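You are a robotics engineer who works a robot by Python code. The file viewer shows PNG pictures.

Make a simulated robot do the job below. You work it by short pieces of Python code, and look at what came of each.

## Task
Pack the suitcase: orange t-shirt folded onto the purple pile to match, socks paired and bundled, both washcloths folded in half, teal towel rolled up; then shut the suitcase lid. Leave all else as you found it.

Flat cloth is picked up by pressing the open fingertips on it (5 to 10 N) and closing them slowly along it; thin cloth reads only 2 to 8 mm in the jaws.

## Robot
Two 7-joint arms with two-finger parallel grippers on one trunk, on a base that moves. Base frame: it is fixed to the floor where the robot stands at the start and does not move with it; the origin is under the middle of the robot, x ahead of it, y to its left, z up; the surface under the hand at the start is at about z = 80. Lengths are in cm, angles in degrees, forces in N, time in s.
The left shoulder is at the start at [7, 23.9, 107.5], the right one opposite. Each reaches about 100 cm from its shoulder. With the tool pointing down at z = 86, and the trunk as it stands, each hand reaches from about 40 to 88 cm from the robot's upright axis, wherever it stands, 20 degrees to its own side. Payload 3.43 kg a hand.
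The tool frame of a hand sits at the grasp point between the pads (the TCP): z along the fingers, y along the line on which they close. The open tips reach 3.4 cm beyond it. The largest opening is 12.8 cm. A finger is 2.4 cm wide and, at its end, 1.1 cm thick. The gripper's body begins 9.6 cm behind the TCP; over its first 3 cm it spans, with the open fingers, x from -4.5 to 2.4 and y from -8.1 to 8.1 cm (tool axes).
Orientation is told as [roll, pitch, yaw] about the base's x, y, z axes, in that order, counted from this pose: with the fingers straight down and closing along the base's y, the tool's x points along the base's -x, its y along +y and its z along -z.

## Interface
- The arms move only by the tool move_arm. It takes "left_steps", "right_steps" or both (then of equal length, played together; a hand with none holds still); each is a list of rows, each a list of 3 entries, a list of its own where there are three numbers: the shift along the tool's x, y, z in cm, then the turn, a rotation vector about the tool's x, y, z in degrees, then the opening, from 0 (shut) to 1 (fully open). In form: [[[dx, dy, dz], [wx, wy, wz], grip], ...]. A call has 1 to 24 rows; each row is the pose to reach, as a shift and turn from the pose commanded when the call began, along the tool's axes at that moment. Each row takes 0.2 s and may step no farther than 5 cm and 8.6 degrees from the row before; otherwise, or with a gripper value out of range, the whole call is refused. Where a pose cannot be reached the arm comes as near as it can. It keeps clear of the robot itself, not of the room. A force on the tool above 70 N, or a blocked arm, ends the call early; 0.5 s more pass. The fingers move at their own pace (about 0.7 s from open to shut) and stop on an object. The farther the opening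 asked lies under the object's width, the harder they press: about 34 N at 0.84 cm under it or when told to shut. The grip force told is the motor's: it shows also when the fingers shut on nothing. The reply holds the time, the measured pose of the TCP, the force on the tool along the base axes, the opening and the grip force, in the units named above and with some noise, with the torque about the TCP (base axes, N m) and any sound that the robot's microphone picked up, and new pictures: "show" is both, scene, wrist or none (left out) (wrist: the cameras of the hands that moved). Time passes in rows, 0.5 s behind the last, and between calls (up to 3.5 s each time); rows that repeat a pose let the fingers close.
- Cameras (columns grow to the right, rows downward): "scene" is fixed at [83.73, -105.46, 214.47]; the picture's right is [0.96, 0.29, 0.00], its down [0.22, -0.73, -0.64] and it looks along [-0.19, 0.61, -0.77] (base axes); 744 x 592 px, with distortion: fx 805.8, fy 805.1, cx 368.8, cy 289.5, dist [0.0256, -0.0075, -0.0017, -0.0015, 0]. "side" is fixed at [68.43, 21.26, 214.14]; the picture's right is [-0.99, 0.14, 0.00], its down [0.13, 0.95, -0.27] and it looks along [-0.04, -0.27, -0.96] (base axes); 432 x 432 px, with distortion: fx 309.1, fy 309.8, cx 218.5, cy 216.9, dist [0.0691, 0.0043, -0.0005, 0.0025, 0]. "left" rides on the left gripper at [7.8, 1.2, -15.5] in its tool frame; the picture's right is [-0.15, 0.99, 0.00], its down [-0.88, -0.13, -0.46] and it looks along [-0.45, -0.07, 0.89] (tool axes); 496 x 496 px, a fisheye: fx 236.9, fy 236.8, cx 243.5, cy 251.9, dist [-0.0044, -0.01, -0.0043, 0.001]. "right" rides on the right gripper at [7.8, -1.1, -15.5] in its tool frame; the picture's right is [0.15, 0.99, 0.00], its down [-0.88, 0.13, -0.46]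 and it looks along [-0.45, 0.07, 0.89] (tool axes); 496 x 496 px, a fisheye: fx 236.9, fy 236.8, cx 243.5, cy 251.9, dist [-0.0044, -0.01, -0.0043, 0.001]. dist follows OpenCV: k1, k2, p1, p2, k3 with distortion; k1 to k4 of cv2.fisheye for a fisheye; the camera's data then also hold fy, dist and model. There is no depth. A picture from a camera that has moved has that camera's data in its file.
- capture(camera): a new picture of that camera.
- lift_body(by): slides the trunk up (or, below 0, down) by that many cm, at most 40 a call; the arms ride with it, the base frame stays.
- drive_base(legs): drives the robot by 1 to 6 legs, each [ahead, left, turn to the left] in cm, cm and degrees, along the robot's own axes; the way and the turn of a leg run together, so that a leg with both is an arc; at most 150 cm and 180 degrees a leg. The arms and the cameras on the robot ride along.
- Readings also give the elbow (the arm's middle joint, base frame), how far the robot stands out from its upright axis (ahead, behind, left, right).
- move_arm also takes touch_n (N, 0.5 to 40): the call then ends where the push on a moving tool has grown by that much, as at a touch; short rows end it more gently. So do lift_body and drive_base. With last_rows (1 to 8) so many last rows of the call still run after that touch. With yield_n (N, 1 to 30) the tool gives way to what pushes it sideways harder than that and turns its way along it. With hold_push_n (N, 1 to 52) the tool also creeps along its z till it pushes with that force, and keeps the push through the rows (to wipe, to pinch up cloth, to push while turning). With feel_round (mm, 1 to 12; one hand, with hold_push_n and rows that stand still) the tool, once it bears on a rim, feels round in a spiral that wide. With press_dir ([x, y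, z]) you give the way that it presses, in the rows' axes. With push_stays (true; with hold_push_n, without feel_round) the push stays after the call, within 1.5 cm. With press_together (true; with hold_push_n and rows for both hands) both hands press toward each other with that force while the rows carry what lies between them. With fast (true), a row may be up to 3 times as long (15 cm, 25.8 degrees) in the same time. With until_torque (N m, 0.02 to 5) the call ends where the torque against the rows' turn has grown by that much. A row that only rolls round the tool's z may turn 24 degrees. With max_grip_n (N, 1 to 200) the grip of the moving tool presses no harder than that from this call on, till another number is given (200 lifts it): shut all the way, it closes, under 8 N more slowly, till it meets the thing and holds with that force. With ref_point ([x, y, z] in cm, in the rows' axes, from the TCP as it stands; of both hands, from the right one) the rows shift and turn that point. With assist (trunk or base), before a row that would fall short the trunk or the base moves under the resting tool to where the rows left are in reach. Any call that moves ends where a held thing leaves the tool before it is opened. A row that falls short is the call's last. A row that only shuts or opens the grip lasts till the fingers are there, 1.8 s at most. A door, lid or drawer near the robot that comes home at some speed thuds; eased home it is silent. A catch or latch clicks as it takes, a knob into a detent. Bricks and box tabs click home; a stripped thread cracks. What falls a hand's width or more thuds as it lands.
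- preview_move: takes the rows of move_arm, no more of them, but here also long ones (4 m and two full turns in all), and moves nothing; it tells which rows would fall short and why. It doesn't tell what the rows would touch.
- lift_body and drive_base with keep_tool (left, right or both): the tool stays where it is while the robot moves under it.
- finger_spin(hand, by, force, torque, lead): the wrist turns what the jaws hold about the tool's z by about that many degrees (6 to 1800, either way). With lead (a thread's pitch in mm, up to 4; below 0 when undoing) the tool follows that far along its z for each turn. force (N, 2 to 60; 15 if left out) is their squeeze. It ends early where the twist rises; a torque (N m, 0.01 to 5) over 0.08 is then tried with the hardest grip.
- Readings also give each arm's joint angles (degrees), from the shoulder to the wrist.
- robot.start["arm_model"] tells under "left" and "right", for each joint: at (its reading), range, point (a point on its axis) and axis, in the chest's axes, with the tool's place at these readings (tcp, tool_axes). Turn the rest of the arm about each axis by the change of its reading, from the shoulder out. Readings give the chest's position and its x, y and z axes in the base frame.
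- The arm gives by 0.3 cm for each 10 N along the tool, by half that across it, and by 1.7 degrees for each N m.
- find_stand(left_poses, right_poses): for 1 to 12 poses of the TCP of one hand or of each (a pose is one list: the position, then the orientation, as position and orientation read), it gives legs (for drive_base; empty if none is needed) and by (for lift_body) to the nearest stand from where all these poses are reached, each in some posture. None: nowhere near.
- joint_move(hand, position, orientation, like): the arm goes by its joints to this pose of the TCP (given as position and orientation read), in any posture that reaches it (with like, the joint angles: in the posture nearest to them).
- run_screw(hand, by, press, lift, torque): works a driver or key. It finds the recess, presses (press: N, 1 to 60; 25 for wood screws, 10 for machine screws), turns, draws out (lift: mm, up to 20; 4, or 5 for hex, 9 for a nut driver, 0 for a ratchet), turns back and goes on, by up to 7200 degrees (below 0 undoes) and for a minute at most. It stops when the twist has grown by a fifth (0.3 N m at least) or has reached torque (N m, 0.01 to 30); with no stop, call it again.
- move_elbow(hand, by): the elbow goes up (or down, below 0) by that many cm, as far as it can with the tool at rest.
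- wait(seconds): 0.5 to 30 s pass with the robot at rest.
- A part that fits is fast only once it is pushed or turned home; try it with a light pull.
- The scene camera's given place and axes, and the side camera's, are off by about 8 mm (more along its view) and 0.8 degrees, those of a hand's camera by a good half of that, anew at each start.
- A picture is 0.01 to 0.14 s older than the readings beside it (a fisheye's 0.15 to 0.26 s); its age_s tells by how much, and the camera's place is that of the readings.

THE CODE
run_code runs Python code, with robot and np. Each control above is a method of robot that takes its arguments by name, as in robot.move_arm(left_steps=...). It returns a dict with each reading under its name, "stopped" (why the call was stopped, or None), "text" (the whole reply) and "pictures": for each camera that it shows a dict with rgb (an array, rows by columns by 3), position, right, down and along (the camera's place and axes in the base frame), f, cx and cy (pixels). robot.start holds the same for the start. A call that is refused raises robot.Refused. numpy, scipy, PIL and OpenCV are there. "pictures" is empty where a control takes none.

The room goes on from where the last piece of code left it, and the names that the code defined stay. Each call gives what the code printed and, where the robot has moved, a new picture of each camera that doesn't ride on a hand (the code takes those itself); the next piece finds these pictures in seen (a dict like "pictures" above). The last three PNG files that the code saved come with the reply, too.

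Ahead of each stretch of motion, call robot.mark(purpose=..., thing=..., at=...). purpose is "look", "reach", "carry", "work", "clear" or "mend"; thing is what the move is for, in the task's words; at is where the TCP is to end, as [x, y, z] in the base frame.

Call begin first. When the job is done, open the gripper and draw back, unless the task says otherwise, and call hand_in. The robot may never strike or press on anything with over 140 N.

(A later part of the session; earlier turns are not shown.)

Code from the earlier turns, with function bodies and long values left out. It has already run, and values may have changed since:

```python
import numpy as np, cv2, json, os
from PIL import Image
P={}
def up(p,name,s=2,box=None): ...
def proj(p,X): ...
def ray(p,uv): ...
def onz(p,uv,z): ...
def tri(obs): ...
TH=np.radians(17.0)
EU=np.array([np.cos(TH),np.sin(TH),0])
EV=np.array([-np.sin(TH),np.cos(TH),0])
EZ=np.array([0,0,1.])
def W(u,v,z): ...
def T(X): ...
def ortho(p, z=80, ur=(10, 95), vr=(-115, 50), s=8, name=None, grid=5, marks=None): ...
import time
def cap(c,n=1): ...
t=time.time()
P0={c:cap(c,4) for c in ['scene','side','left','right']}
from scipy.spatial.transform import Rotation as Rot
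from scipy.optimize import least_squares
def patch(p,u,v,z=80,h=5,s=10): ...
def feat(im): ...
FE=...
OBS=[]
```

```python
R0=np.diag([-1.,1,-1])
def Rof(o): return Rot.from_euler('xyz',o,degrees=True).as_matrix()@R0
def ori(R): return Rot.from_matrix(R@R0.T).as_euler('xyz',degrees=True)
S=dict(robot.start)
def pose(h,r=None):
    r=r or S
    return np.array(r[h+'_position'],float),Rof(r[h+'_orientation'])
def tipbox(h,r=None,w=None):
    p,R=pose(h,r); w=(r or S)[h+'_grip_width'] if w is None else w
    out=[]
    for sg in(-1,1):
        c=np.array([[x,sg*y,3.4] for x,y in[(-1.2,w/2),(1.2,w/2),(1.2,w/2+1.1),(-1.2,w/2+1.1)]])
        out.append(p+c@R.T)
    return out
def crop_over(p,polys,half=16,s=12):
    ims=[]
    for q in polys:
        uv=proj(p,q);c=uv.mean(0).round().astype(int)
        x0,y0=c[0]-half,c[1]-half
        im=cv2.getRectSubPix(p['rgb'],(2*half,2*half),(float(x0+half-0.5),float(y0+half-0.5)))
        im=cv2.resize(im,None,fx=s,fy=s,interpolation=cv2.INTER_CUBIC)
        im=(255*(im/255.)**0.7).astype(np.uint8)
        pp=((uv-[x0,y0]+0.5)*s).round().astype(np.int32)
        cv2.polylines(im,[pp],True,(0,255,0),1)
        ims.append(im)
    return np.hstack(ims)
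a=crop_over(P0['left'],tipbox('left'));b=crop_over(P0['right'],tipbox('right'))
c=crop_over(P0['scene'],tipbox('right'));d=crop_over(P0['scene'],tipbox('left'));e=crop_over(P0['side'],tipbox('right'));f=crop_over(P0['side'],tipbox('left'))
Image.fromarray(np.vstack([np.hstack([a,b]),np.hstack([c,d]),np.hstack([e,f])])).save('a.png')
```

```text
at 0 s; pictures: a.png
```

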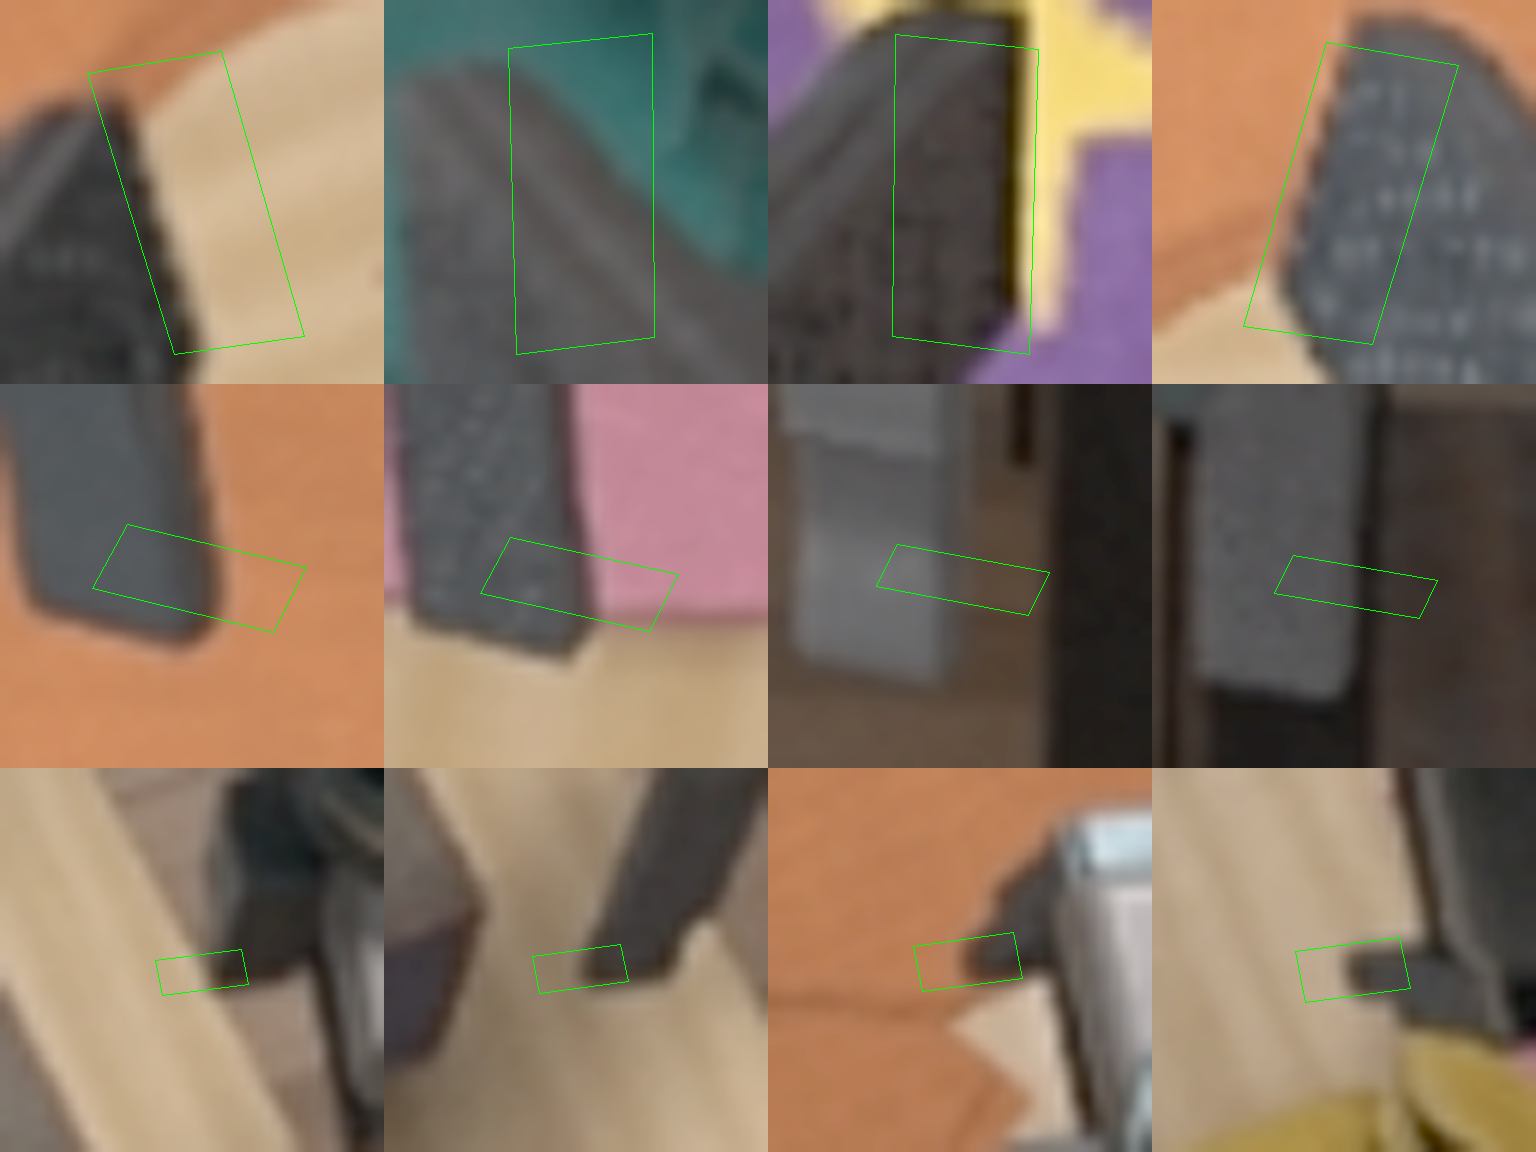

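```python
CAMS=['scene','side','left','right']
CORR={c:np.zeros(6) for c in CAMS}
def corr(p,c,x=None):
    x=CORR[c] if x is None else x
    q=dict(p); raw=p.get('raw') or {k:np.array(p[k]) for k in('position','right','down','along')}
    R=np.array([raw['right'],raw['down'],raw['along']]).T
    U,_,Vt=np.linalg.svd(R);R=U@Vt
    R2=R@Rot.from_rotvec(np.radians(x[3:])).as_matrix()
    q.update(position=raw['position']+R@x[:3],right=R2[:,0],down=R2[:,1],along=R2[:,2],raw=raw,cam=c)
    return q
KN=[] # known points: cam, pic, X, uv, sigma
offs={('left','left'):[(-8.3,1.3),(-9,1.3)],('right','right'):[(-1.3,-2.7),(2.2,-2.7)],('scene','right'):[(-6.3,1.7),(-6.3,2.5)],('scene','left'):[(-7.1,5.8),(-6.7,6.8)],
('side','right'):[(4.6,-1),(4,-.5)],('side','left'):[(3.9,-.7),(4,-.7)]}
for (c,h),o in offs.items():
    for q,d in zip(tipbox(h),o):
        X=q.mean(0); KN.append((c,P0[c],X,proj(P0[c],X)+d,1.2 if c==h else 0.7))
FO=[(k,c,P0[c],uv) for k,c,uv in OBS if (k,c) not in[('hemL','side')]]
def BA(zprior=(80.15,1.0)):
    global CORR,FP,ZT
    names=sorted({k for k,_,_,_ in FO})
    x0=np.r_[np.concatenate([CORR[c] for c in CAMS]),80.1,np.concatenate([onz(corr(*[(p,c) for k,c,p,uv in FO if k==n][0]),[uv for k,c,p,uv in FO if k==n][0],80)[:2] for n in names])]
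    def res(x):
        r=[];C={c:x[6*i:6*i+6] for i,c in enumerate(CAMS)}
        for c in CAMS:
            s=(0.55,0.55) if c in('scene','side') else (0.32,0.32)
            r+=list(C[c][:3]/s[0]/np.array([1,1,1.5]))+list(C[c][3:]/s[1])
        r.append((x[24]-zprior[0])/zprior[1])
        cache={}
        def g(p,c):
            if id(p) not in cache: cache[id(p)]=corr(p,c,C[c])
            return cache[id(p)]
        for c,p,X,uv,s in KN: r+=list((proj(g(p,c),X)-uv)/s)
        for k,c,p,uv in FO:
            i=names.index(k); r+=list((proj(g(p,c),np.r_[x[25+2*i:27+2*i],x[24]])-uv)/0.5)
        return np.array(r)
    o=least_squares(res,x0,loss='soft_l1')
    CORR={c:o.x[6*i:6*i+6] for i,c in enumerate(CAMS)}; ZT=o.x[24]
    FP={n:np.r_[o.x[25+2*i:27+2*i],ZT] for i,n in enumerate(names)}
    cov=np.linalg.inv(o.jac.T@o.jac)
    print('rms',np.sqrt((o.fun**2).mean()),'z',ZT,np.sqrt(cov[24,24]),'sd xy',np.sqrt(np.diag(cov)[25:29]))
    for c in CAMS: print(c,CORR[c].round(2))
BA()
for c in CAMS: P0[c]=corr(P0[c],c)
ortho(P0['scene'],z=ZT,name='o1.png',s=9);ortho(P0['side'],z=ZT,name='o2.png',s=9);ortho(P0['right'],z=ZT,name='o3.png',s=9)
```

```text
rms 0.6149034874367963 z 79.84630369264502 0.28119690240296874 sd xy [0.17134357 0.17743099 0.17254147 0.16819651]
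scene [ 0.13 -0.07 -2.32  0.13  0.53 -0.31]
side [-0.42  0.58  0.06  0.19 -0.44 -0.27]
left [ 0.55  0.04 -0.16  0.44  0.66  0.22]
right [-0.19  0.06  0.52 -0.43  0.46 -0.09]
at 0 s; pictures: o1.png, o2.png, o3.png
```

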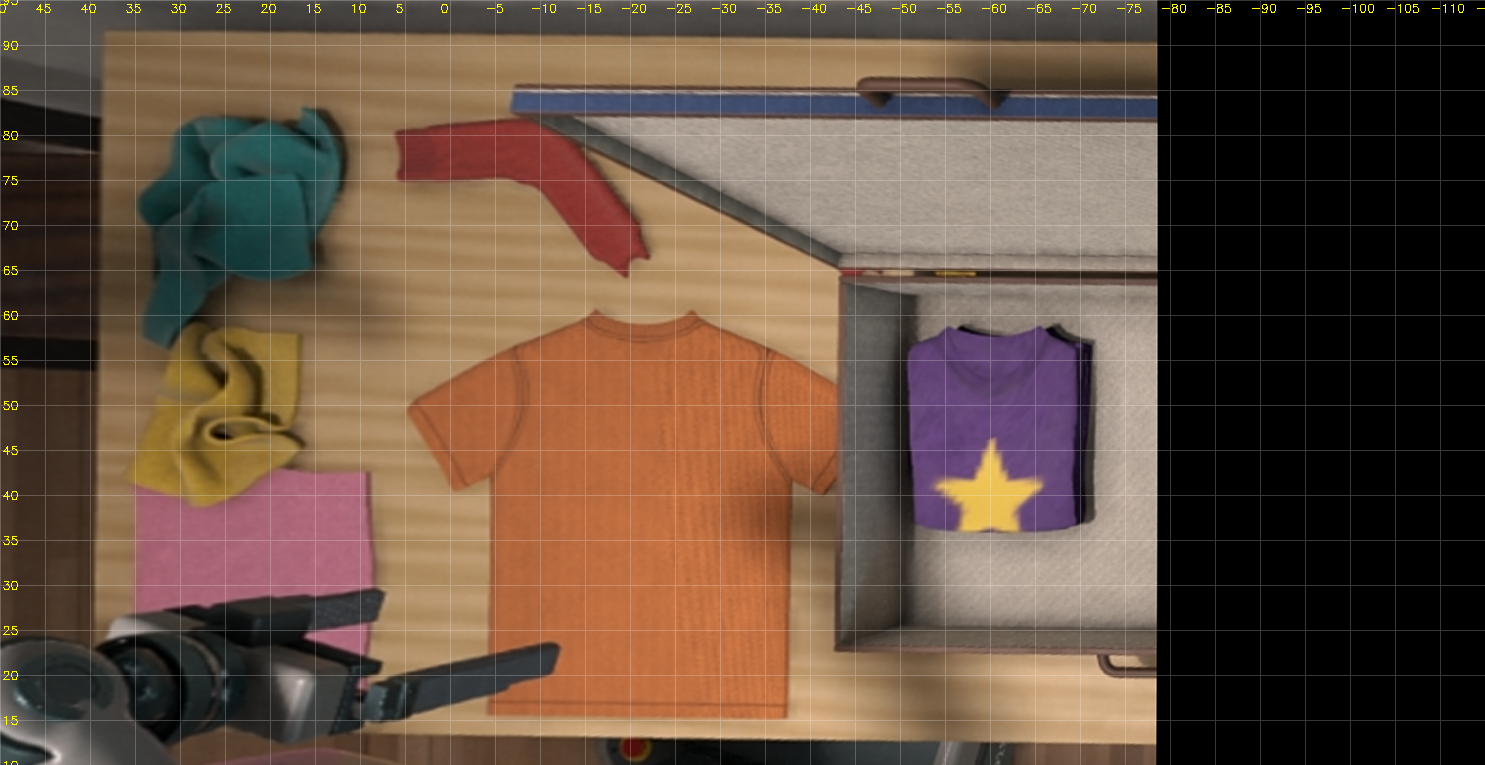

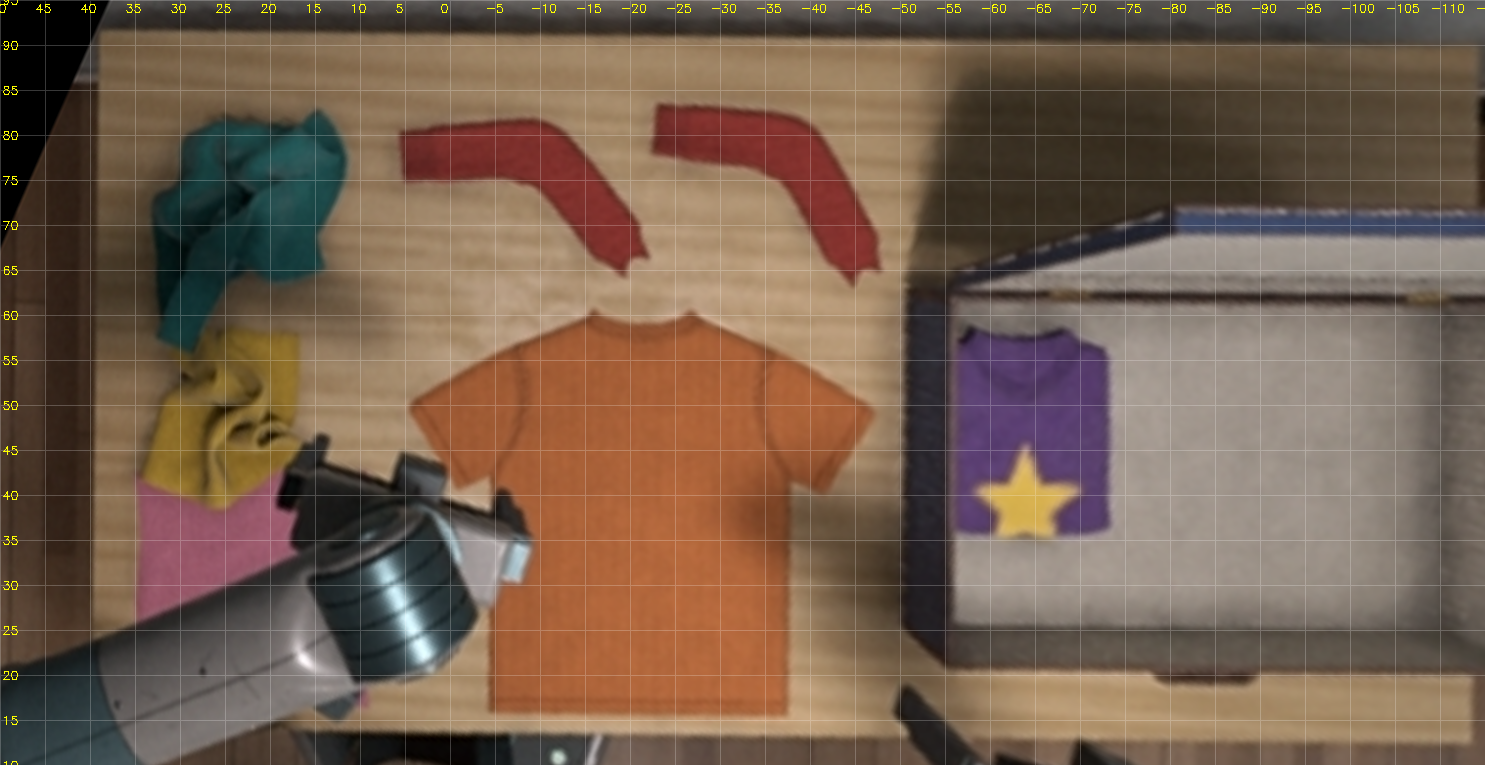

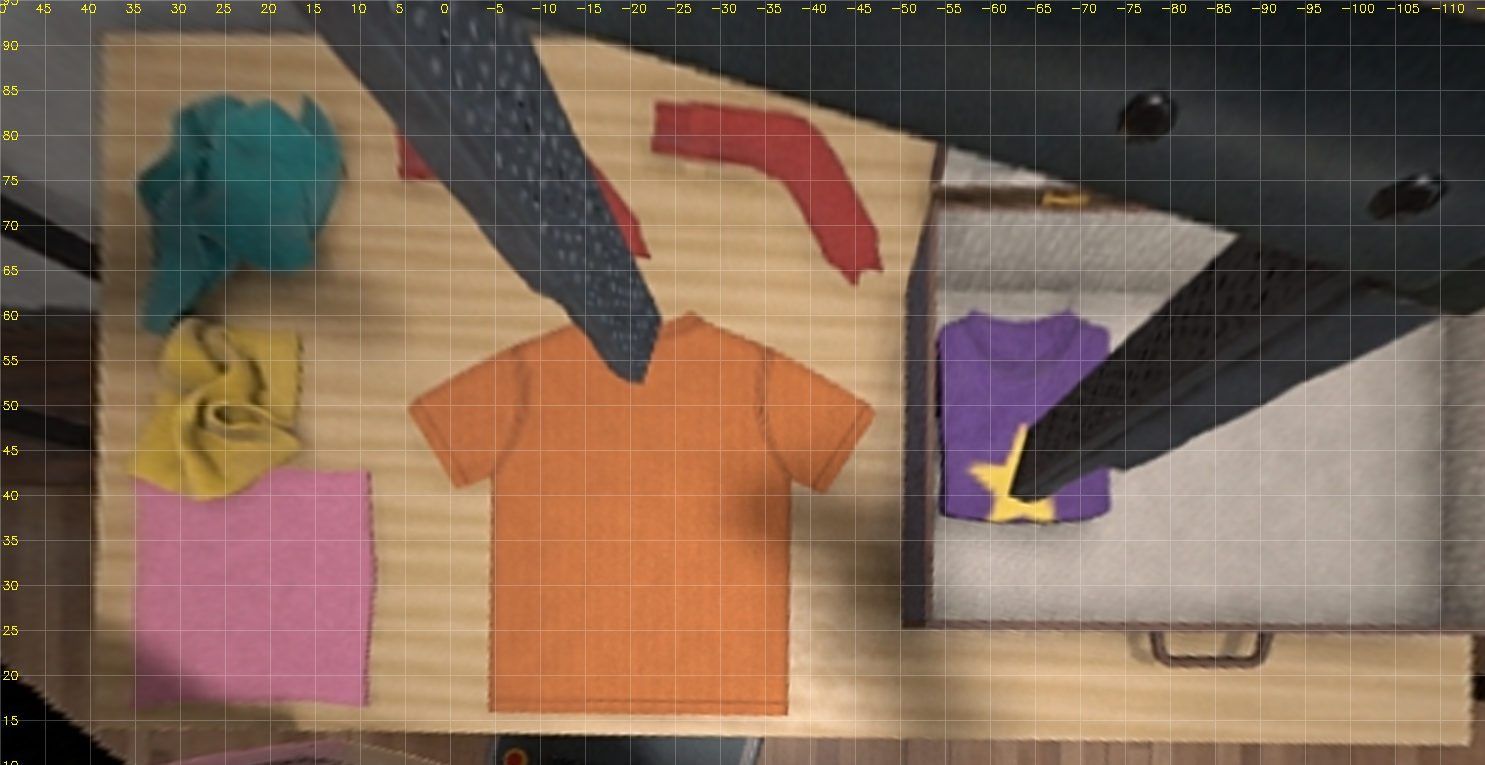

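```python
def o2uv(c,x,y): # pixel in last ortho (17deg, s=9) -> image pixel
    return proj(P0[c],W(95-y/9,50-x/9,ZT))
pts3={'rimFL':[('scene',836,651),('side',944,667),('right',925,628)],
'star':[('scene',992,437),('side',1025,443),('right',1025,423)],
'pileFR':[('scene',1077,528),('side',1109,531),('right',1110,518)],
'pileBR':[('scene',1075,345),('side',1107,350),('right',1110,330)],
'colR':[('scene',1043,326),('side',1067,329),('right',1071,311)],
'pileFL':[('scene',914,526),('right',943,517)],
'pileBL':[('scene',908,346),('right',940,328)],
'hinge':[('scene',956,273),('side',1070,296),('right',1066,199)],
'lidTL':[('scene',510,113),('side',1171,234)],
'lidTLo':[('scene',515,85),('side',1171,208)],
'rimBL':[('scene',840,276),('side',950,296),('right',935,207)],
}
X3={}
for k,v in pts3.items(): X3[k]=tri([(P0[c],o2uv(c,x,y)) for c,x,y in v])
TH=np.radians(16.45)
EU=np.array([np.cos(TH),np.sin(TH),0]);EV=np.array([-np.sin(TH),np.cos(TH),0])
for k,(X,e) in X3.items(): print(k,T(X).round(1),e)
z=X3['rimFL'][0][2]
print('rim far',T(onz(P0['side'],[(646/3,140/3),(425/3,215/3)],z)).round(1))
print('table',T(onz(P0['side'],[(706/3,153/3),(279/3,311/3),(651/3,1291/3)],80)).round(1))
ortho(P0['scene'],z=ZT,ur=(10,65),vr=(-52,10),s=20,name='o1.png')
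up(P0['side'],'a.png',7,(70,0,280,200))
```

```text
rimFL [ 25.7 -49.9  91.5] [0.22, 0.21, 0.15]
star [ 47.1 -61.7  83.8] [0.03, 0.16, 0.17]
pileFR [ 37.5 -70.9  83.5] [0.12, 0.19, 0.11]
pileBR [ 57.1 -70.6  83.6] [0.1, 0.17, 0.23]
colR [ 59.3 -66.7  82.9] [0.09, 0.26, 0.27]
pileFL [ 37.4 -53.4  83.8] [0.09, 0.09]
pileBL [ 56.8 -52.8  84.2] [0.08, 0.08]
hinge [ 63.8 -62.   92.3] [0.11, 0.18, 0.1]
lidTL [ 70.8 -49.6 129.4] [0.11, 0.11]
lidTLo [ 72.7 -49.7 129.2] [0.22, 0.22]
rimBL [ 63.5 -50.2  91.8] [0.16, 0.25, 0.36]
rim far [[  26.2 -108.8   91.5]
 [  63.2 -110.    91.5]]
table [[  13.4 -112.4   80. ]
 [  90.8 -112.5   80. ]
 [  91.    40.    80. ]]
at 0 s; pictures: o1.png, a.png
```

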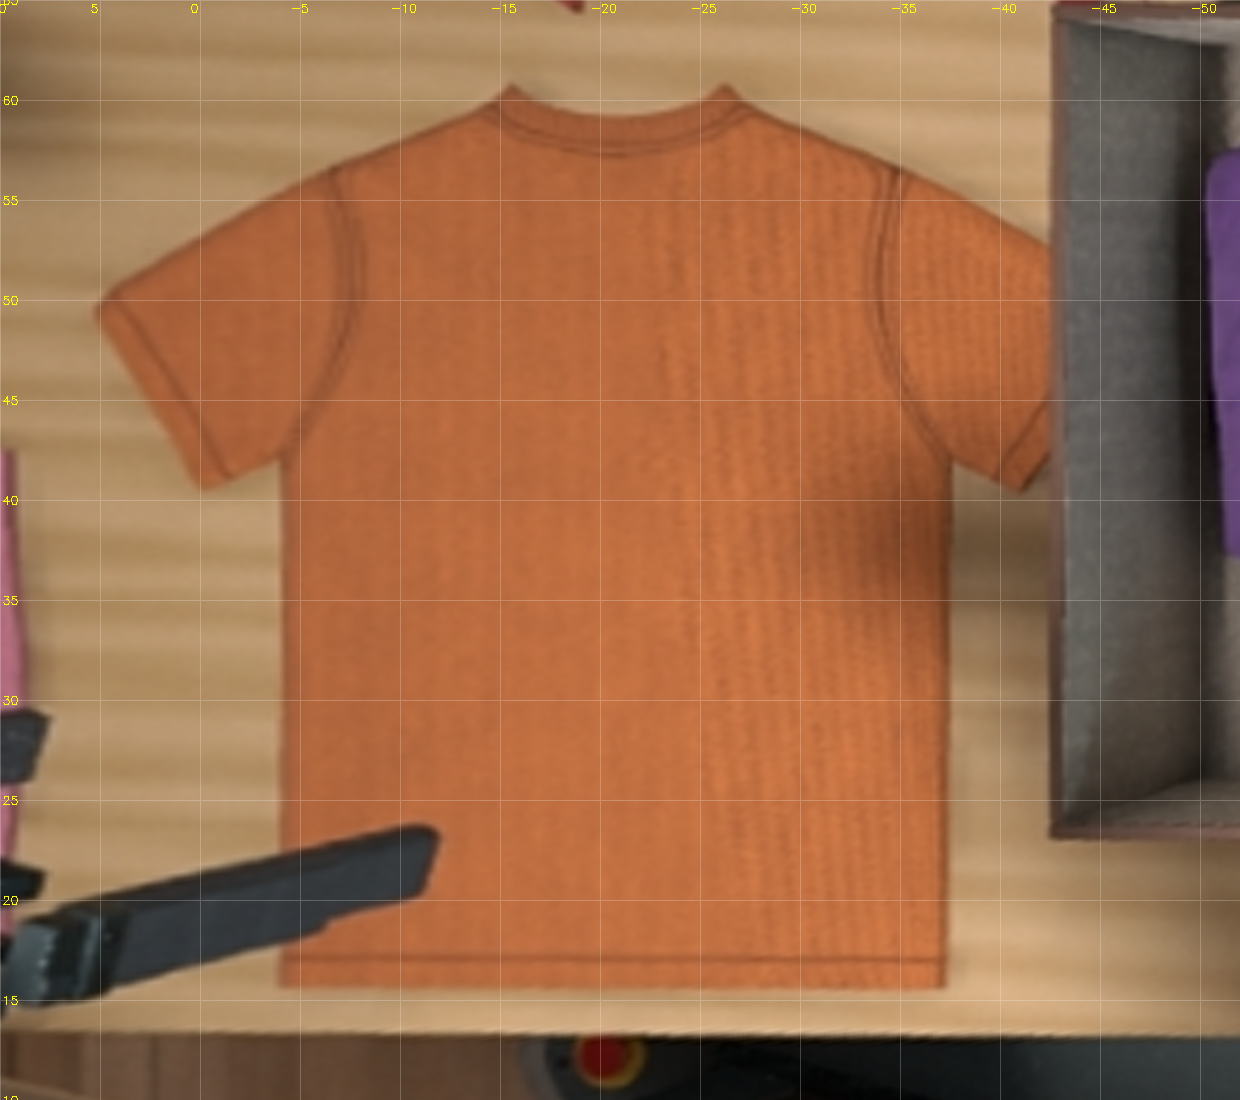

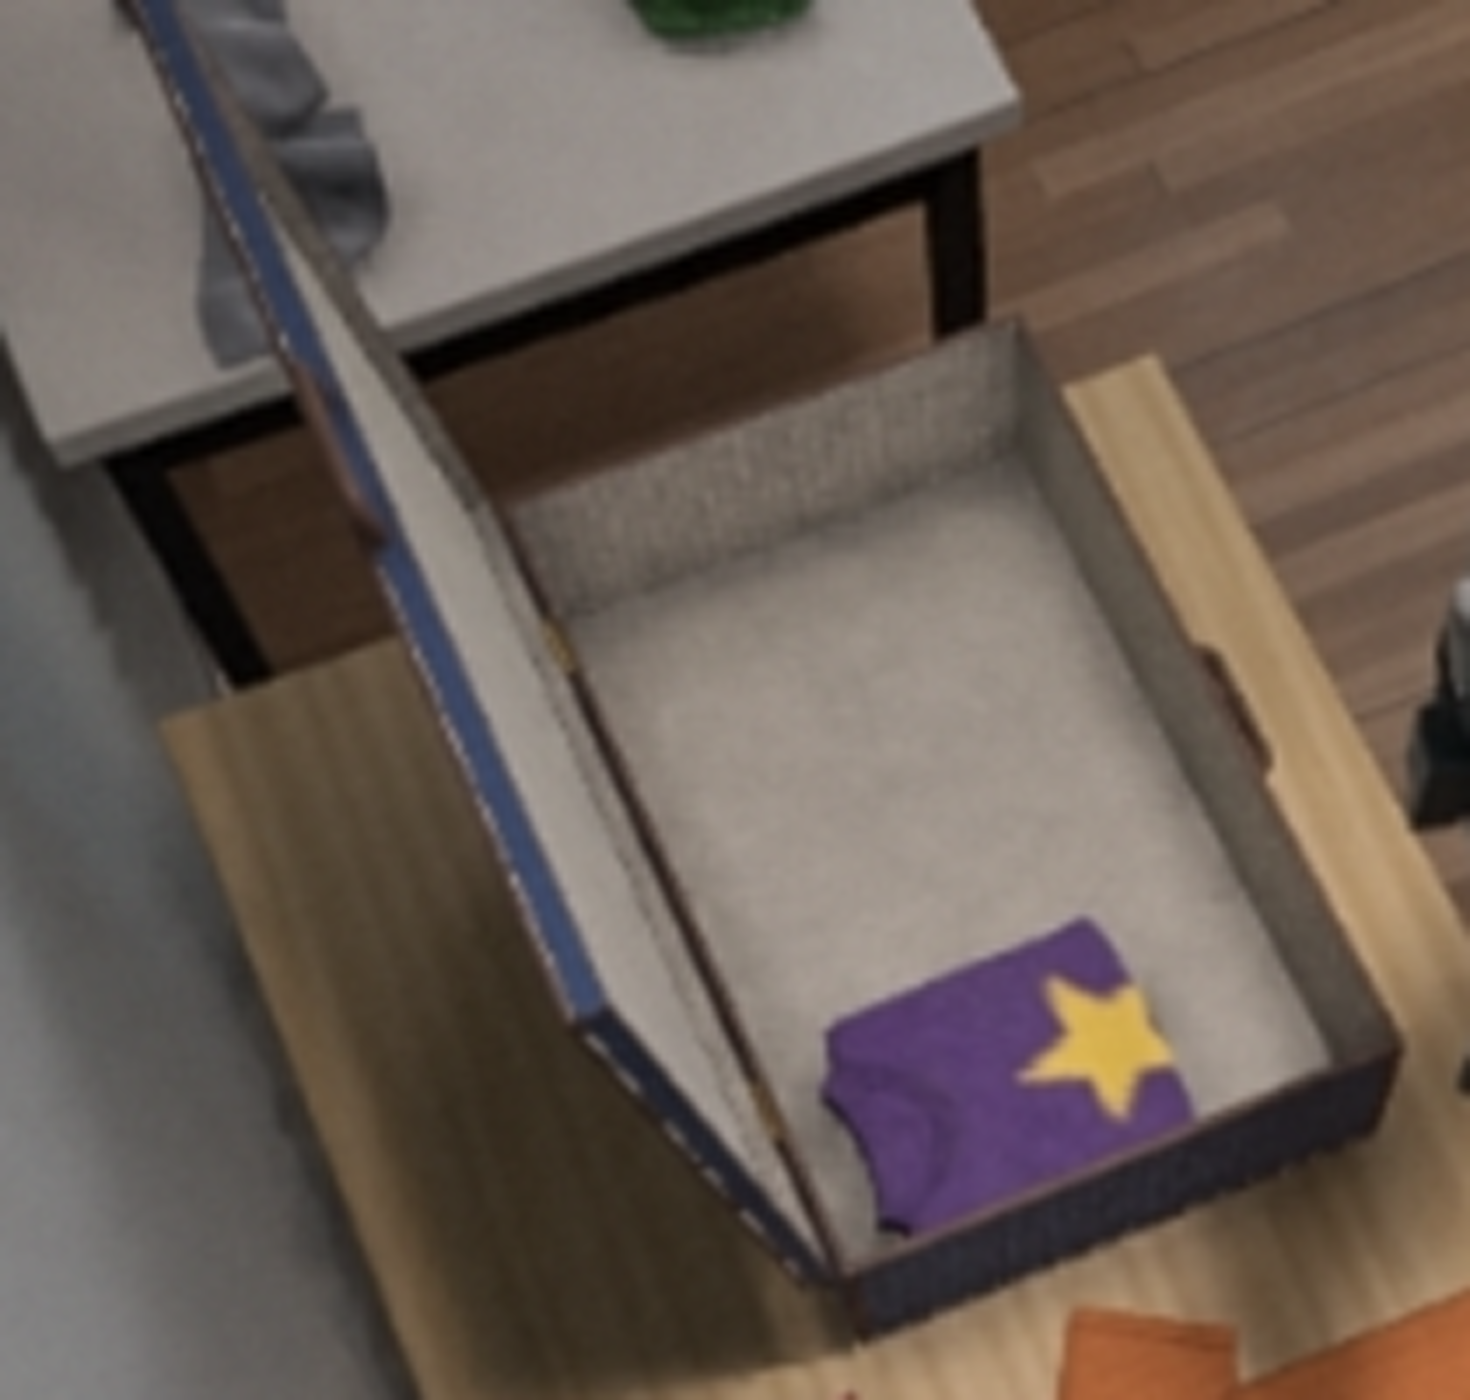

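```python
AM=robot.start['arm_model']
def fk(h,q,allp=False):
    m=AM[h];R=np.eye(3);t=np.zeros(3);pts=[];axs=[]
    for i in range(7):
        a=np.array(m['axis'][i]);a=a/np.linalg.norm(a);p=np.array(m['point'][i])
        pts.append(R@p+t);axs.append(R@a)
        Ri=Rot.from_rotvec(a*np.radians(q[i]-m['at'][i])).as_matrix()
        t=R@(p-Ri@p)+t;R=R@Ri
    X=R@np.array(m['tcp'])+t;Rt=R@np.array(m['tool_axes']).T
    return (X,Rt,np.array(pts),np.array(axs)) if allp else (X,Rt)
RT=np.array([EU,EV,EZ]).T
def RR(yaw=0,tu=0,tv=0):
    # tool down, yaw in table frame; tu/tv: body leans toward +u / +v by that many degrees
    lean=np.array([-tv,tu,0.])
    return RT@Rot.from_rotvec(np.radians(lean)).as_matrix()@Rot.from_euler('z',yaw,degrees=True).as_matrix()@R0
def ik(h,X,R,q0,chest,CR,it=60):
    Xc=CR.T@(X-chest);Rc=CR.T@R;q=np.array(q0,float);rg=np.array(AM[h]['range'])
    for k in range(it):
        x,r,p,a=fk(h,q,True)
        e=np.r_[(Xc-x)/30,Rot.from_matrix(Rc@r.T).as_rotvec()]
        if np.abs(e).max()<1e-3: break
        J=np.vstack([np.cross(a,x-p).T/30,a.T])
        w=np.clip(np.minimum(q-rg[:,0],rg[:,1]-q)/25,0.05,1)
        e=e*min(1,0.25/np.linalg.norm(e))
        dq=w*(J.T@np.linalg.solve((J*w)@J.T+1e-4*np.eye(6),e))
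        q=np.clip(q+np.degrees(dq),rg[:,0]+1,rg[:,1]-1)
    x,r,p,a=fk(h,q,True)
    return q,np.linalg.norm(Xc-x)+30*np.linalg.norm(Rot.from_matrix(Rc@r.T).as_rotvec()),(p@CR.T+chest)
def PO(u,v,z,R): return list(map(float,np.r_[W(u,v,z),ori(R)]))
Lp=[PO(48,1,83.5,RR()),PO(48,-25,84,RR(tv=-35)),PO(17.5,-35,83.5,RR()),PO(17.5,-23,84,RR(tv=35))]
Rp=[PO(48,-42.5,83.5,RR()),PO(48,-16,84,RR(tv=35)),PO(17.5,-6,83.5,RR()),PO(17.5,-18,84,RR(tv=-35))]
r=robot.find_stand(left_poses=Lp,right_poses=Rp);print(r)
for bu in(-15,-20,-25,-30):
  for cz in(107.5,117,127):
    ch=W(bu,-20.7,cz);s=''
    for h,ps in(('left',Lp),('right',Rp)):
        for p in ps:
            q,e,pp=ik(h,np.array(p[:3]),Rof(p[3:]),S[h+'_joint angles'],ch,RT,100)
            rg=np.array(AM[h]['range']);mg=np.minimum(q-rg[:,0],rg[:,1]-q)
            s+=' %s%.0f(j%d %.0f)'%(h[0],e,mg.argmin()+1,mg.min())
    print(bu,cz,s)
```

```text
{'stopped': None, 'text': 'legs: [[0.0, -7.5, 0.0]]\nby: 20.0', 'legs': [[0.0, -7.5, 0.0]], 'by': 20.0, 'pictures': {}}
-15 107.5  l0(j3 13) l0(j2 3) l0(j2 1) l7(j3 1) r3(j1 1) r57(j1 1) r49(j1 1) r20(j1 1)
-15 117  l0(j3 11) l0(j2 1) l0(j2 1) l0(j3 1) r13(j1 1) r62(j1 1) r56(j1 1) r31(j1 1)
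-15 127  l0(j3 9) l0(j2 1) l0(j2 1) l0(j4 11) r25(j1 1) r69(j1 1) r67(j1 1) r43(j1 1)
-20 107.5  l0(j3 15) l0(j2 1) l0(j2 4) l0(j3 2) r10(j1 1) r61(j1 1) r47(j1 1) r12(j1 1)
-20 117  l0(j3 13) l0(j2 1) l0(j2 1) l1(j3 1) r19(j1 1) r65(j1 1) r54(j1 1) r24(j1 1)
-20 127  l0(j3 12) l14(j2 1) l0(j2 1) l0(j5 1) r30(j1 1) r73(j1 1) r64(j1 1) r39(j1 1)
-25 107.5  l0(j3 16) l16(j2 1) l0(j2 7) l0(j3 1) r18(j1 1) r65(j1 1) r46(j1 1) r11(j1 1)
-25 117  l0(j3 15) l8(j2 4) l0(j2 2) l0(j3 14) r25(j1 1) r69(j1 1) r53(j1 1) r23(j1 1)
-25 127  l0(j3 15) l210(j2 1) l0(j2 1) l0(j3 14) r36(j1 1) r76(j1 1) r62(j1 1) r37(j1 1)
-30 107.5  l0(j3 18) l180(j1 1) l0(j2 9) l0(j3 8) r26(j1 1) r70(j1 1) r47(j1 1) r12(j1 1)
-30 117  l0(j3 17) l163(j1 1) l0(j2 6) l0(j3 2) r33(j1 1) r74(j1 1) r53(j1 1) r23(j1 1)
-30 127  l0(j7 14) l50(j2 1) l0(j2 3) l0(j3 5) r43(j1 1) r80(j1 1) r62(j1 1) r36(j1 1)
at 0 s; pictures: scene, side
```

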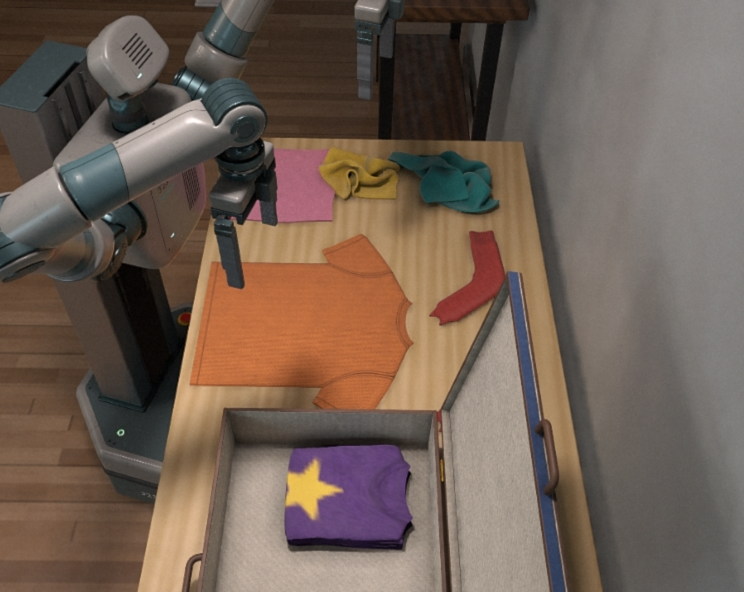

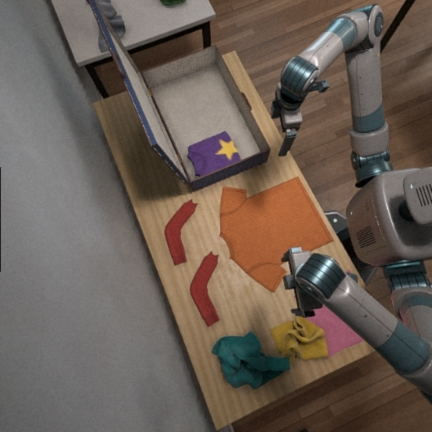

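```python
print('leg on floor',T(onz(P0['side'],[(382,48)],0)).round(0))
def ikbest(h,X,R,chest,CR,q0=(70,35,-60,80,-60,70,-100),it=120):
    Xc=CR.T@(X-chest);Rc=CR.T@R;q=np.array(q0,float);rg=np.array(AM[h]['range']).copy();rg[1,1]=85
    mid=rg.mean(1);hw=(rg[:,1]-rg[:,0])/2
    for k in range(it):
        x,r,p,a=fk(h,q,True)
        e=np.r_[(Xc-x)/30,Rot.from_matrix(Rc@r.T).as_rotvec()]
        J=np.vstack([np.cross(a,x-p).T/30,a.T])
        e=e*min(1,0.3/max(1e-9,np.linalg.norm(e)))
        Jp=J.T@np.linalg.inv(J@J.T+1e-4*np.eye(6))
        g=-((q-mid)/hw)**5*0.25*(k<it-15)
        dq=Jp@e+(np.eye(7)-Jp@J)@g
        q=np.clip(q+np.degrees(dq),rg[:,0]+1,rg[:,1]-1)
    x,r,p,a=fk(h,q,True)
    mg=np.minimum(q-rg[:,0],rg[:,1]-q)
    return q,np.linalg.norm(Xc-x)+30*np.linalg.norm(Rot.from_matrix(Rc@r.T).as_rotvec()),(p@CR.T+chest),mg
Lq=[(48,1,83.5,RR()),(48,-22,83,RR(tv=-45)),(17.5,-35,83.5,RR()),(17.5,-24,83,RR(tv=45)),(56,-14,83.5,RR(90))]
for bu in(-14,-20):
  for cz in(117,127,137):
    print(bu,cz)
    for u,v,z,R in Lq:
        q,e,pp,mg=ikbest('left',W(u,v,z),R,W(bu,-20.7,cz),RT)
        print('   ',q.round(0),'e%.1f'%e,'j%d %.0f'%(mg.argmin()+1,mg.min()),'elbow',T(pp[3]).round(0))
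```

```text
leg on floor [-130. -131.    0.]
-14 117
    [  85.   39.  -99.   96.  -95.   79. -121.] e0.0 j6 36 elbow [ 28.  27. 114.]
    [  86.  -16. -120.   53.  -92.  107. -112.] e0.0 j2 7 elbow [ 33. -12. 113.]
    [  88.   -9. -105.  116.  -98.   77.  -53.] e0.0 j2 14 elbow [ 34.  -7. 115.]
    [  37.   33.  -69.  142. -130.   69.  -88.] e0.0 j4 2 elbow [16. 24. 88.]
    [ 86.  15. -99.  71. -91.  79. -34.] e0.0 j6 36 elbow [ 35.  11. 113.]
-14 127
    [  75.   36.  -99.   91. -102.   73. -123.] e0.0 j6 42 elbow [ 28.  26. 117.]
    [  72.  -20. -115.   37. -107.  105. -118.] e0.0 j2 3 elbow [ 30. -14. 114.]
    [  74.   -8. -110.  110. -111.   80.  -57.] e0.0 j2 15 elbow [ 33.  -6. 114.]
    [  24.   34.  -68.  131. -135.   61. -103.] e0.0 j4 13 elbow [ 9. 25. 94.]
    [ 76.  13. -97.  64. -98.  75. -37.] e0.0 j2 36 elbow [ 34.  10. 116.]
-14 137
    [  67.   32.  -99.   80. -107.   66. -127.] e0.0 j7 45 elbow [ 27.  23. 122.]
    [  59.  -20. -111.   23. -122.   98. -126.] e6.2 j2 3 elbow [ 26. -14. 116.]
    [  61.   -6. -112.  100. -122.   79.  -65.] e0.0 j2 17 elbow [ 29.  -4. 115.]
    [  20.   34.  -72.  117. -135.   48. -113.] e0.0 j4 27 elbow [  6.  24. 102.]
    [  67.    8.  -96.   50. -103.   69.  -44.] e0.0 j2 31 elbow [ 32.   6. 120.]
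-20 117
    [  85.   33.  -98.   82.  -92.   79. -130.] e0.0 j6 36 elbow [ 24.  24. 114.]
    [  78.  -22. -111.   23. -109.  108. -133.] e3.3 j2 1 elbow [ 24. -16. 108.]
    [  89.   -6. -105.  109.  -96.   76.  -64.] e0.0 j2 17 elbow [ 29.  -4. 115.]
    [  46.   35.  -73.  134. -122.   61.  -92.] e0.0 j4 10 elbow [14. 25. 92.]
    [ 84.   8. -97.  50. -89.  81. -47.] e0.0 j2 31 elbow [ 29.   6. 113.]
-20 127
    [  76.   31.  -98.   76.  -98.   73. -133.] e0.0 j7 39 elbow [ 24.  22. 117.]
    [  66.  -22. -112.    3. -117.   97. -142.] e16.3 j2 1 elbow [ 22. -16. 111.]
    [  75.   -5. -108.  103. -108.   78.  -67.] e0.0 j2 18 elbow [ 27.  -4. 115.]
    [  36.   35.  -74.  124. -126.   53. -103.] e0.0 j4 20 elbow [ 9. 25. 98.]
    [ 75.   4. -94.  40. -95.  75. -53.] e0.0 j2 27 elbow [ 28.   3. 116.]
-20 137
    [  68.   26.  -98.   65. -102.   66. -137.] e0.0 j7 35 elbow [ 23.  19. 122.]
    [ -65.  -22. -146.    3. -163. -114.  171.] e217.9 j1 1 elbow [-50. -14. 123.]
    [  63.   -5. -110.   94. -119.   76.  -73.] e0.0 j2 18 elbow [ 24.  -3. 117.]
    [  32.   34.  -80.  110. -127.   41. -113.] e0.0 j4 34 elbow [  7.  24. 106.]
    [  69.  -22.  -81.    3.  -93.   64. -102.] e39.7 j2 1 elbow [ 23. -16. 124.]
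at 0 s; pictures: none, as the robot has not moved
```

```python
from scipy.interpolate import PchipInterpolator, CubicSpline
from scipy.spatial.transform import Slerp
GRIP={'left':1.0,'right':1.0}
def upd(r,quiet=False):
    global S
    S={**S,**{k:v for k,v in r.items() if k!='pictures'}}
    if not quiet: rep(r)
    return r
def rep(r=None):
    r=r or S
    print('t',r.get('clock'),'stopped:',r.get('stopped'),{k:v for k,v in r.items() if 'sound' in k or 'heard' in k})
    for h in('left','right'):
        if h+'_position' in r:
            p,R=pose(h,r);z=RT.T@R[:,2];y=RT.T@R[:,1]
            print(' ',h[0],'tcp',T(p).round(2),'tip',T(p+3.4*R[:,2]).round(2),'zax',z.round(2),'yax',y.round(2),'F',(RT.T@np.array(r[h+'_force'])).round(1),'w',r[h+'_grip_width'],'gf',r[h+'_finger_force'],'q',np.round(r[h+'_joint angles']).astype(int).tolist())
def base():
    x,y,a=S['robot x, y, heading'];return T(np.array([x,y,0]))[:2],a-np.degrees(TH)
def drive_to(u,v,da=0,**kw):
    x,y,a=S['robot x, y, heading'];d=W(u,v,0)[:2]-[x,y];t=np.degrees(TH)+da-a
    m=np.radians(a+t/2);k=1/np.sinc(t/360)
    leg=[float(k*(np.cos(m)*d[0]+np.sin(m)*d[1])),float(k*(-np.sin(m)*d[0]+np.cos(m)*d[1])),float(t)]
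    r=upd(robot.drive_base(legs=[leg],**kw));print('base',base(),S['chest position']);return r
def mark(p,t,X): robot.mark(purpose=p,thing=t,at=[float(x) for x in X])
mark('reach','orange t-shirt',W(48,1,85))
t=time.time()
r=drive_to(-14,-20.7);print(r['text'],time.time()-t)
r=upd(robot.lift_body(by=20,keep_tool='both'));print(r['text'],time.time()-t)
```

```text
t 2.6 stopped: None {}
  l tcp [ 34.84  -2.58 128.32] tip [ 34.84  -2.58 124.92] zax [-0. -0. -1.] yax [-0.  1.  0.] F [-0.1  0.  -0.2] w 12.8 gf 0.0 q [155, 27, -120, 85, -36, 102, -132]
  r tcp [ 29.04 -50.34 126.24] tip [ 29.03 -50.34 122.84] zax [-0. -0. -1.] yax [-0.  1.  0.] F [0.5 0.4 0.1] w 12.8 gf 0.1 q [-16, 139, 53, 97, -39, 104, -136]
base (array([-14.17936533, -20.79594429]), np.float64(0.25)) [-7.3, -23.98, 107.47]
clock: 2.6
left_position: [34.15, 7.39, 128.32]
left_orientation: [0.0, 0.1, 16.5]
left_force: [-0.1, 0.0, -0.2]
left_torque: [-0.01, -0.01, 0.0]
left_grip_width: 12.8
left_finger_force: 0.0
left_joint angles: [154.6, 27.1, -120.4, 84.7, -36.3, 102.2, -132.3]
left_elbow: [5.1, 22.4, 142.4]
right_position: [42.11, -40.06, 126.24]
right_orientation: [0.0, 0.2, 16.5]
right_force: [0.4, 0.5, 0.1]
right_torque: [-0.09, 0.05, 0.01]
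right_grip_width: 12.8
right_finger_force: 0.1
right_joint angles: [-16.2, 138.6, 52.7, 97.4, -38.7, 103.9, -135.8]
right_elbow: [24.3, -67.1, 139.5]
trunk travel left (down, up): [-55.5, 38.5]
robot x, y, heading: [-7.71, -23.96, 16.7]
stands out: [54.0, 30.0, 50.0, 59.0]
chest position: [-7.3, -23.98, 107.47]
chest axes: [[0.9589, 0.2838, -0.0031], [-0.2838, 0.9589, 0.0002], [0.003, 0.0007, 1.0]] 2.6904542446136475
t 6.1 stopped: None {}
  l tcp [ 34.83  -2.65 128.28] tip [ 34.82  -2.65 124.88] zax [-0. -0. -1.] yax [-0.  1.  0.] F [-0.4  0.2 -0.4] w 12.8 gf 0.0 q [147, 34, -126, 112, -47, 77, -122]
  r tcp [ 29.02 -50.4  126.2 ] tip [ 29.  -50.4 122.8] zax [-0. -0. -1.] yax [-0.  1.  0.] F [ 0.4 -0.3  0.1] w 12.8 gf 0.0 q [-25, 130, 46, 124, -53, 81, -125]
clock: 6.1
left_position: [34.15, 7.32, 128.28]
left_orientation: [0.0, 0.1, 16.5]
left_force: [-0.4, 0.1, -0.4]
left_torque: [-0.02, -0.07, 0.0]
left_grip_width: 12.8
left_finger_force: 0.0
left_joint angles: [146.6, 33.5, -126.5, 112.4, -47.4, 77.0, -121.6]
left_elbow: [7.4, 27.7, 157.5]
right_position: [42.1, -40.12, 126.2]
right_orientation: [0.0, 0.2, 16.5]
right_force: [0.5, -0.2, 0.1]
right_torque: [0.04, 0.08, -0.01]
right_grip_width: 12.8
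right_finger_force: 0.0
right_joint angles: [-24.6, 129.8, 45.6, 123.8, -52.7, 81.3, -125.3]
right_elbow: [28.4, -71.1, 153.1]
trunk travel left (down, up): [-75.5, 18.5]
robot x, y, heading: [-7.71, -23.96, 16.7]
stands out: [54.0, 30.0, 54.0, 64.0]
chest position: [-7.23, -24.0, 127.45]
chest axes: [[0.9589, 0.2838, -0.0031], [-0.2838, 0.9589, 0.0005], [0.0031, 0.0004, 1.0]] 5.329173564910889
at 6 s; pictures: scene, side
```

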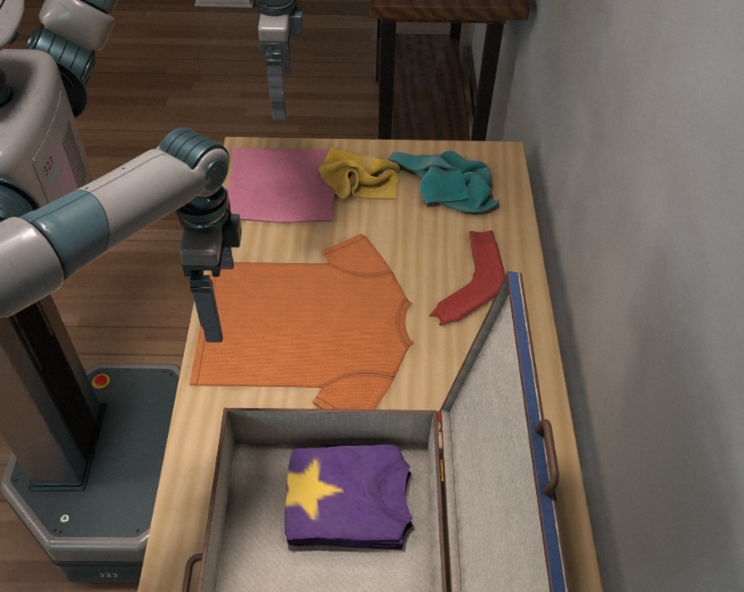

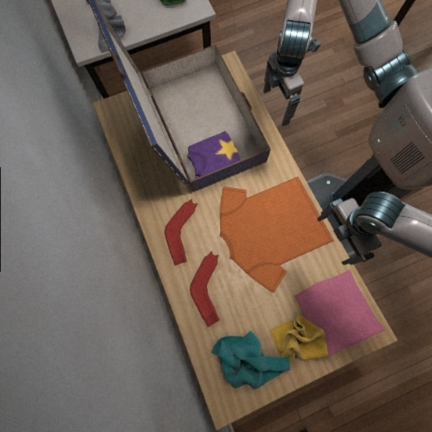

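```python
_cap=cap
def cap(c,n=1):
    return corr(_cap(c,n),c)
def sample(keys,s):
    # keys: list of (pos,R,grip); s in 0..len-1
    n=len(keys);k=np.arange(n)
    Pp=np.array([q[0] for q in keys]);G=np.array([q[2] for q in keys],float)
    pos=PchipInterpolator(k,Pp)(s) if n>2 else Pp[0]+np.outer(s,Pp[1]-Pp[0])
    rot=Slerp(k,Rot.from_matrix([q[1] for q in keys]))(np.clip(s,0,n-1)).as_matrix()
    return pos,rot,np.interp(s,k,G)
def plan(K,step=4.0,astep=7.5,n=None,ease=0.6,ref=3.4):
    # K: hand -> list of (tip position, R, grip); starts from the present pose; returns hand -> list of (tcp,R,grip)
    KK={}
    for h,ks in K.items():
        p,R=pose(h);g=GRIP[h];L=[(p+ref*R[:,2],R,g)]
        for q in ks:
            R=q[1] if q[1] is not None else R; g=q[2] if q[2] is not None else g
            L.append((np.array(q[0],float),R,g))
        KK[h]=L
    m=len(L)-1;s=np.linspace(0,m,100*m+1);cost=np.zeros(len(s)-1)
    for h,L in KK.items():
        pos,rot,g=sample(L,s);pos=pos-ref*rot[:,:,2]
        d=np.linalg.norm(np.diff(pos,axis=0),axis=1)/step
        a=np.degrees((Rot.from_matrix(rot[:-1]).inv()*Rot.from_matrix(rot[1:])).magnitude())/astep
        cost=np.maximum(cost,np.maximum(np.maximum(d,a),np.abs(np.diff(g))/0.25))
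    C=np.r_[0,np.cumsum(cost+1e-6)]
    def prof(N):
        w=np.ones(N)
        if N>=4: w[0]=w[-1]=1-ease
        if N>=8: w[1]=w[-2]=1-ease/3
        return w
    N=n or next(N for N in range(1,200) if prof(N).sum()>=C[-1])
    ss=np.interp(np.cumsum(prof(N))/prof(N).sum()*C[-1],C,s)
    out={}
    for h,L in KK.items():
        pos,rot,g=sample(L,ss); out[h]=[(p-ref*R[:,2],R,float(np.clip(x,0,1))) for p,R,x in zip(pos,rot,g)]
    return out
def rows(h,path):
    p0,Rs=pose(h)
    return [[(Rs.T@(p-p0)).round(3).tolist(),np.degrees(Rot.from_matrix(Rs.T@R).as_rotvec()).round(3).tolist(),round(g,4)] for p,R,g in path]
def preview(PL):
    N=len(next(iter(PL.values())));idx=np.unique(np.linspace(0,N-1,min(N,24)).round().astype(int))
    r=robot.preview_move(**{h+'_steps':rows(h,[p[i] for i in idx]) for h,p in PL.items()});print(N,'rows:',r['text']);return r
def run(PL,quiet=False,**kw):
    N=len(next(iter(PL.values())));nc=int(np.ceil(N/24));b=np.linspace(0,N,nc+1).round().astype(int)
    for i in range(nc):
        r=robot.move_arm(**{h+'_steps':rows(h,p[b[i]:b[i+1]]) for h,p in PL.items()},**kw)
        upd(r,quiet or (i<nc-1 and not r['stopped']))
        for h,p in PL.items(): GRIP[h]=p[b[i+1]-1][2]
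        if r['stopped']: break
    for h,p in PL.items():
        e=np.linalg.norm(pose(h)[0]-p[-1][0])
        if e>0.6 and not kw.get('hold_push_n') and not r['stopped']: print('  !! short',h,round(e,2))
    return r
def tip(h): p,R=pose(h);return T(p+3.4*R[:,2])
def G(w): return w/12.8
P1={c:cap(c,2) for c in CAMS}
def addobs(p,c,names,thr=0.9):
    for k in names:
        X=T(FP[k]);ref=[(cc,pp) for kk,cc,pp,uv in FO if kk==k and cc in('right','left','scene')][-1]
        tp=feat(patch(corr(ref[1],ref[0]),X[0],X[1],z=ZT,h=3.5));big=feat(patch(p,X[0],X[1],z=ZT,h=5.5))
        m=cv2.matchTemplate(big,tp,cv2.TM_CCOEFF_NORMED); _,sc,_,loc=cv2.minMaxLoc(m)
        du=-(loc[1]/10-2);dv=-(loc[0]/10-2)
        if sc>thr: FO.append((k,c,p,proj(p,W(X[0]+du,X[1]+dv,ZT))))
        print(c,k,round(du,1),round(dv,1),round(sc,2),end=' | ')
    print()
for c in('left','right'): addobs(P1[c],c,list(FP),0.96)
addobs(P1['scene'],'scene',['hemL','pinkB'],0.96)
BA()
PLl=plan({'left':[(W(48,1,88),RR(),G(4))]});preview(PLl)
PLr=plan({'right':[(W(20,-20,105),RR(),G(4)),(W(17,-6,82),RR(),G(4))]});preview(PLr)
q,e,pp,mg=ikbest('right',W(22,-28,104),RR(),np.array(S['chest position']),RT);print(q,e,T(pp[3]))
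```

```text
left colL -0.2 -0.0 1.0 | left colR -0.1 0.7 0.97 | left cuffL -0.1 -0.1 1.0 | left cuffR -0.3 -0.0 0.99 | left heelL -0.1 0.1 0.99 | left hemL 0.1 -0.0 0.91 | left hemR -0.0 -0.0 0.99 | left pinkA -0.2 0.1 0.98 | left pinkB -0.3 -0.0 0.96 | left slvLi -0.1 -0.0 0.99 | left slvLo -0.1 -0.1 1.0 | left slvRi -0.0 -0.1 0.99 | left slvRo -0.1 0.1 0.99 | left toeL -0.1 -0.0 1.0 | left toeR -0.9 -1.0 0.47 | left yel -2.0 2.0 0.52 | 
right colL 0.1 -2.0 -0.02 | right colR 0.2 -0.2 0.92 | right cuffL -1.0 2.0 0.21 | right cuffR 1.1 -2.0 0.15 | right heelL -2.0 2.0 0.4 | right hemL -0.0 -0.1 0.92 | right hemR 0.3 -0.0 0.95 | right pinkA 0.3 -0.0 0.98 | right pinkB 0.3 0.1 0.96 | right slvLi 0.1 0.2 0.99 | right slvLo 0.1 0.2 0.99 | right slvRi 0.1 -0.0 0.99 | right slvRo 0.2 -0.0 0.99 | right toeL 0.1 -0.1 0.99 | right toeR 0.1 0.1 1.0 | right yel -0.0 -0.0 0.98 | 
scene hemL -0.3 -2.0 0.78 | scene pinkB 1.0 2.0 0.5 | 
rms 0.6560723480607049 z 79.81270412432222 0.2489958463100168 sd xy [0.13511977 0.15100451 0.13614601 0.15204414]
scene [ 0.17 -0.09 -2.4   0.12  0.51 -0.29]
side [-0.42  0.59  0.08  0.2  -0.44 -0.25]
left [ 0.55  0.02 -0.21  0.37  0.64  0.27]
right [-0.19  0.08  0.54 -0.35  0.46 -0.11]
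12 rows: every row is in reach
18 rows: right hand would fall short: row 7, 8, 9, 10, 11, 12, 13, 14, 15, 16, 17, 18 (row 7: joint 1, 2 at its end (1 is at the shoulder); short by 3.1 cm and 0.0 degrees; another posture of the arm reaches the last pose; with assist the robot looks for a place from which the rows are in reach)
[ 100.28146695   23.994985   -100.84626513  139.73896652  -88.776143
   78.47848956  -65.27917517] 6.952108496029012e-14 [ 32.84521789 -59.33399514 134.25707872]
at 6 s; pictures: scene, side
```

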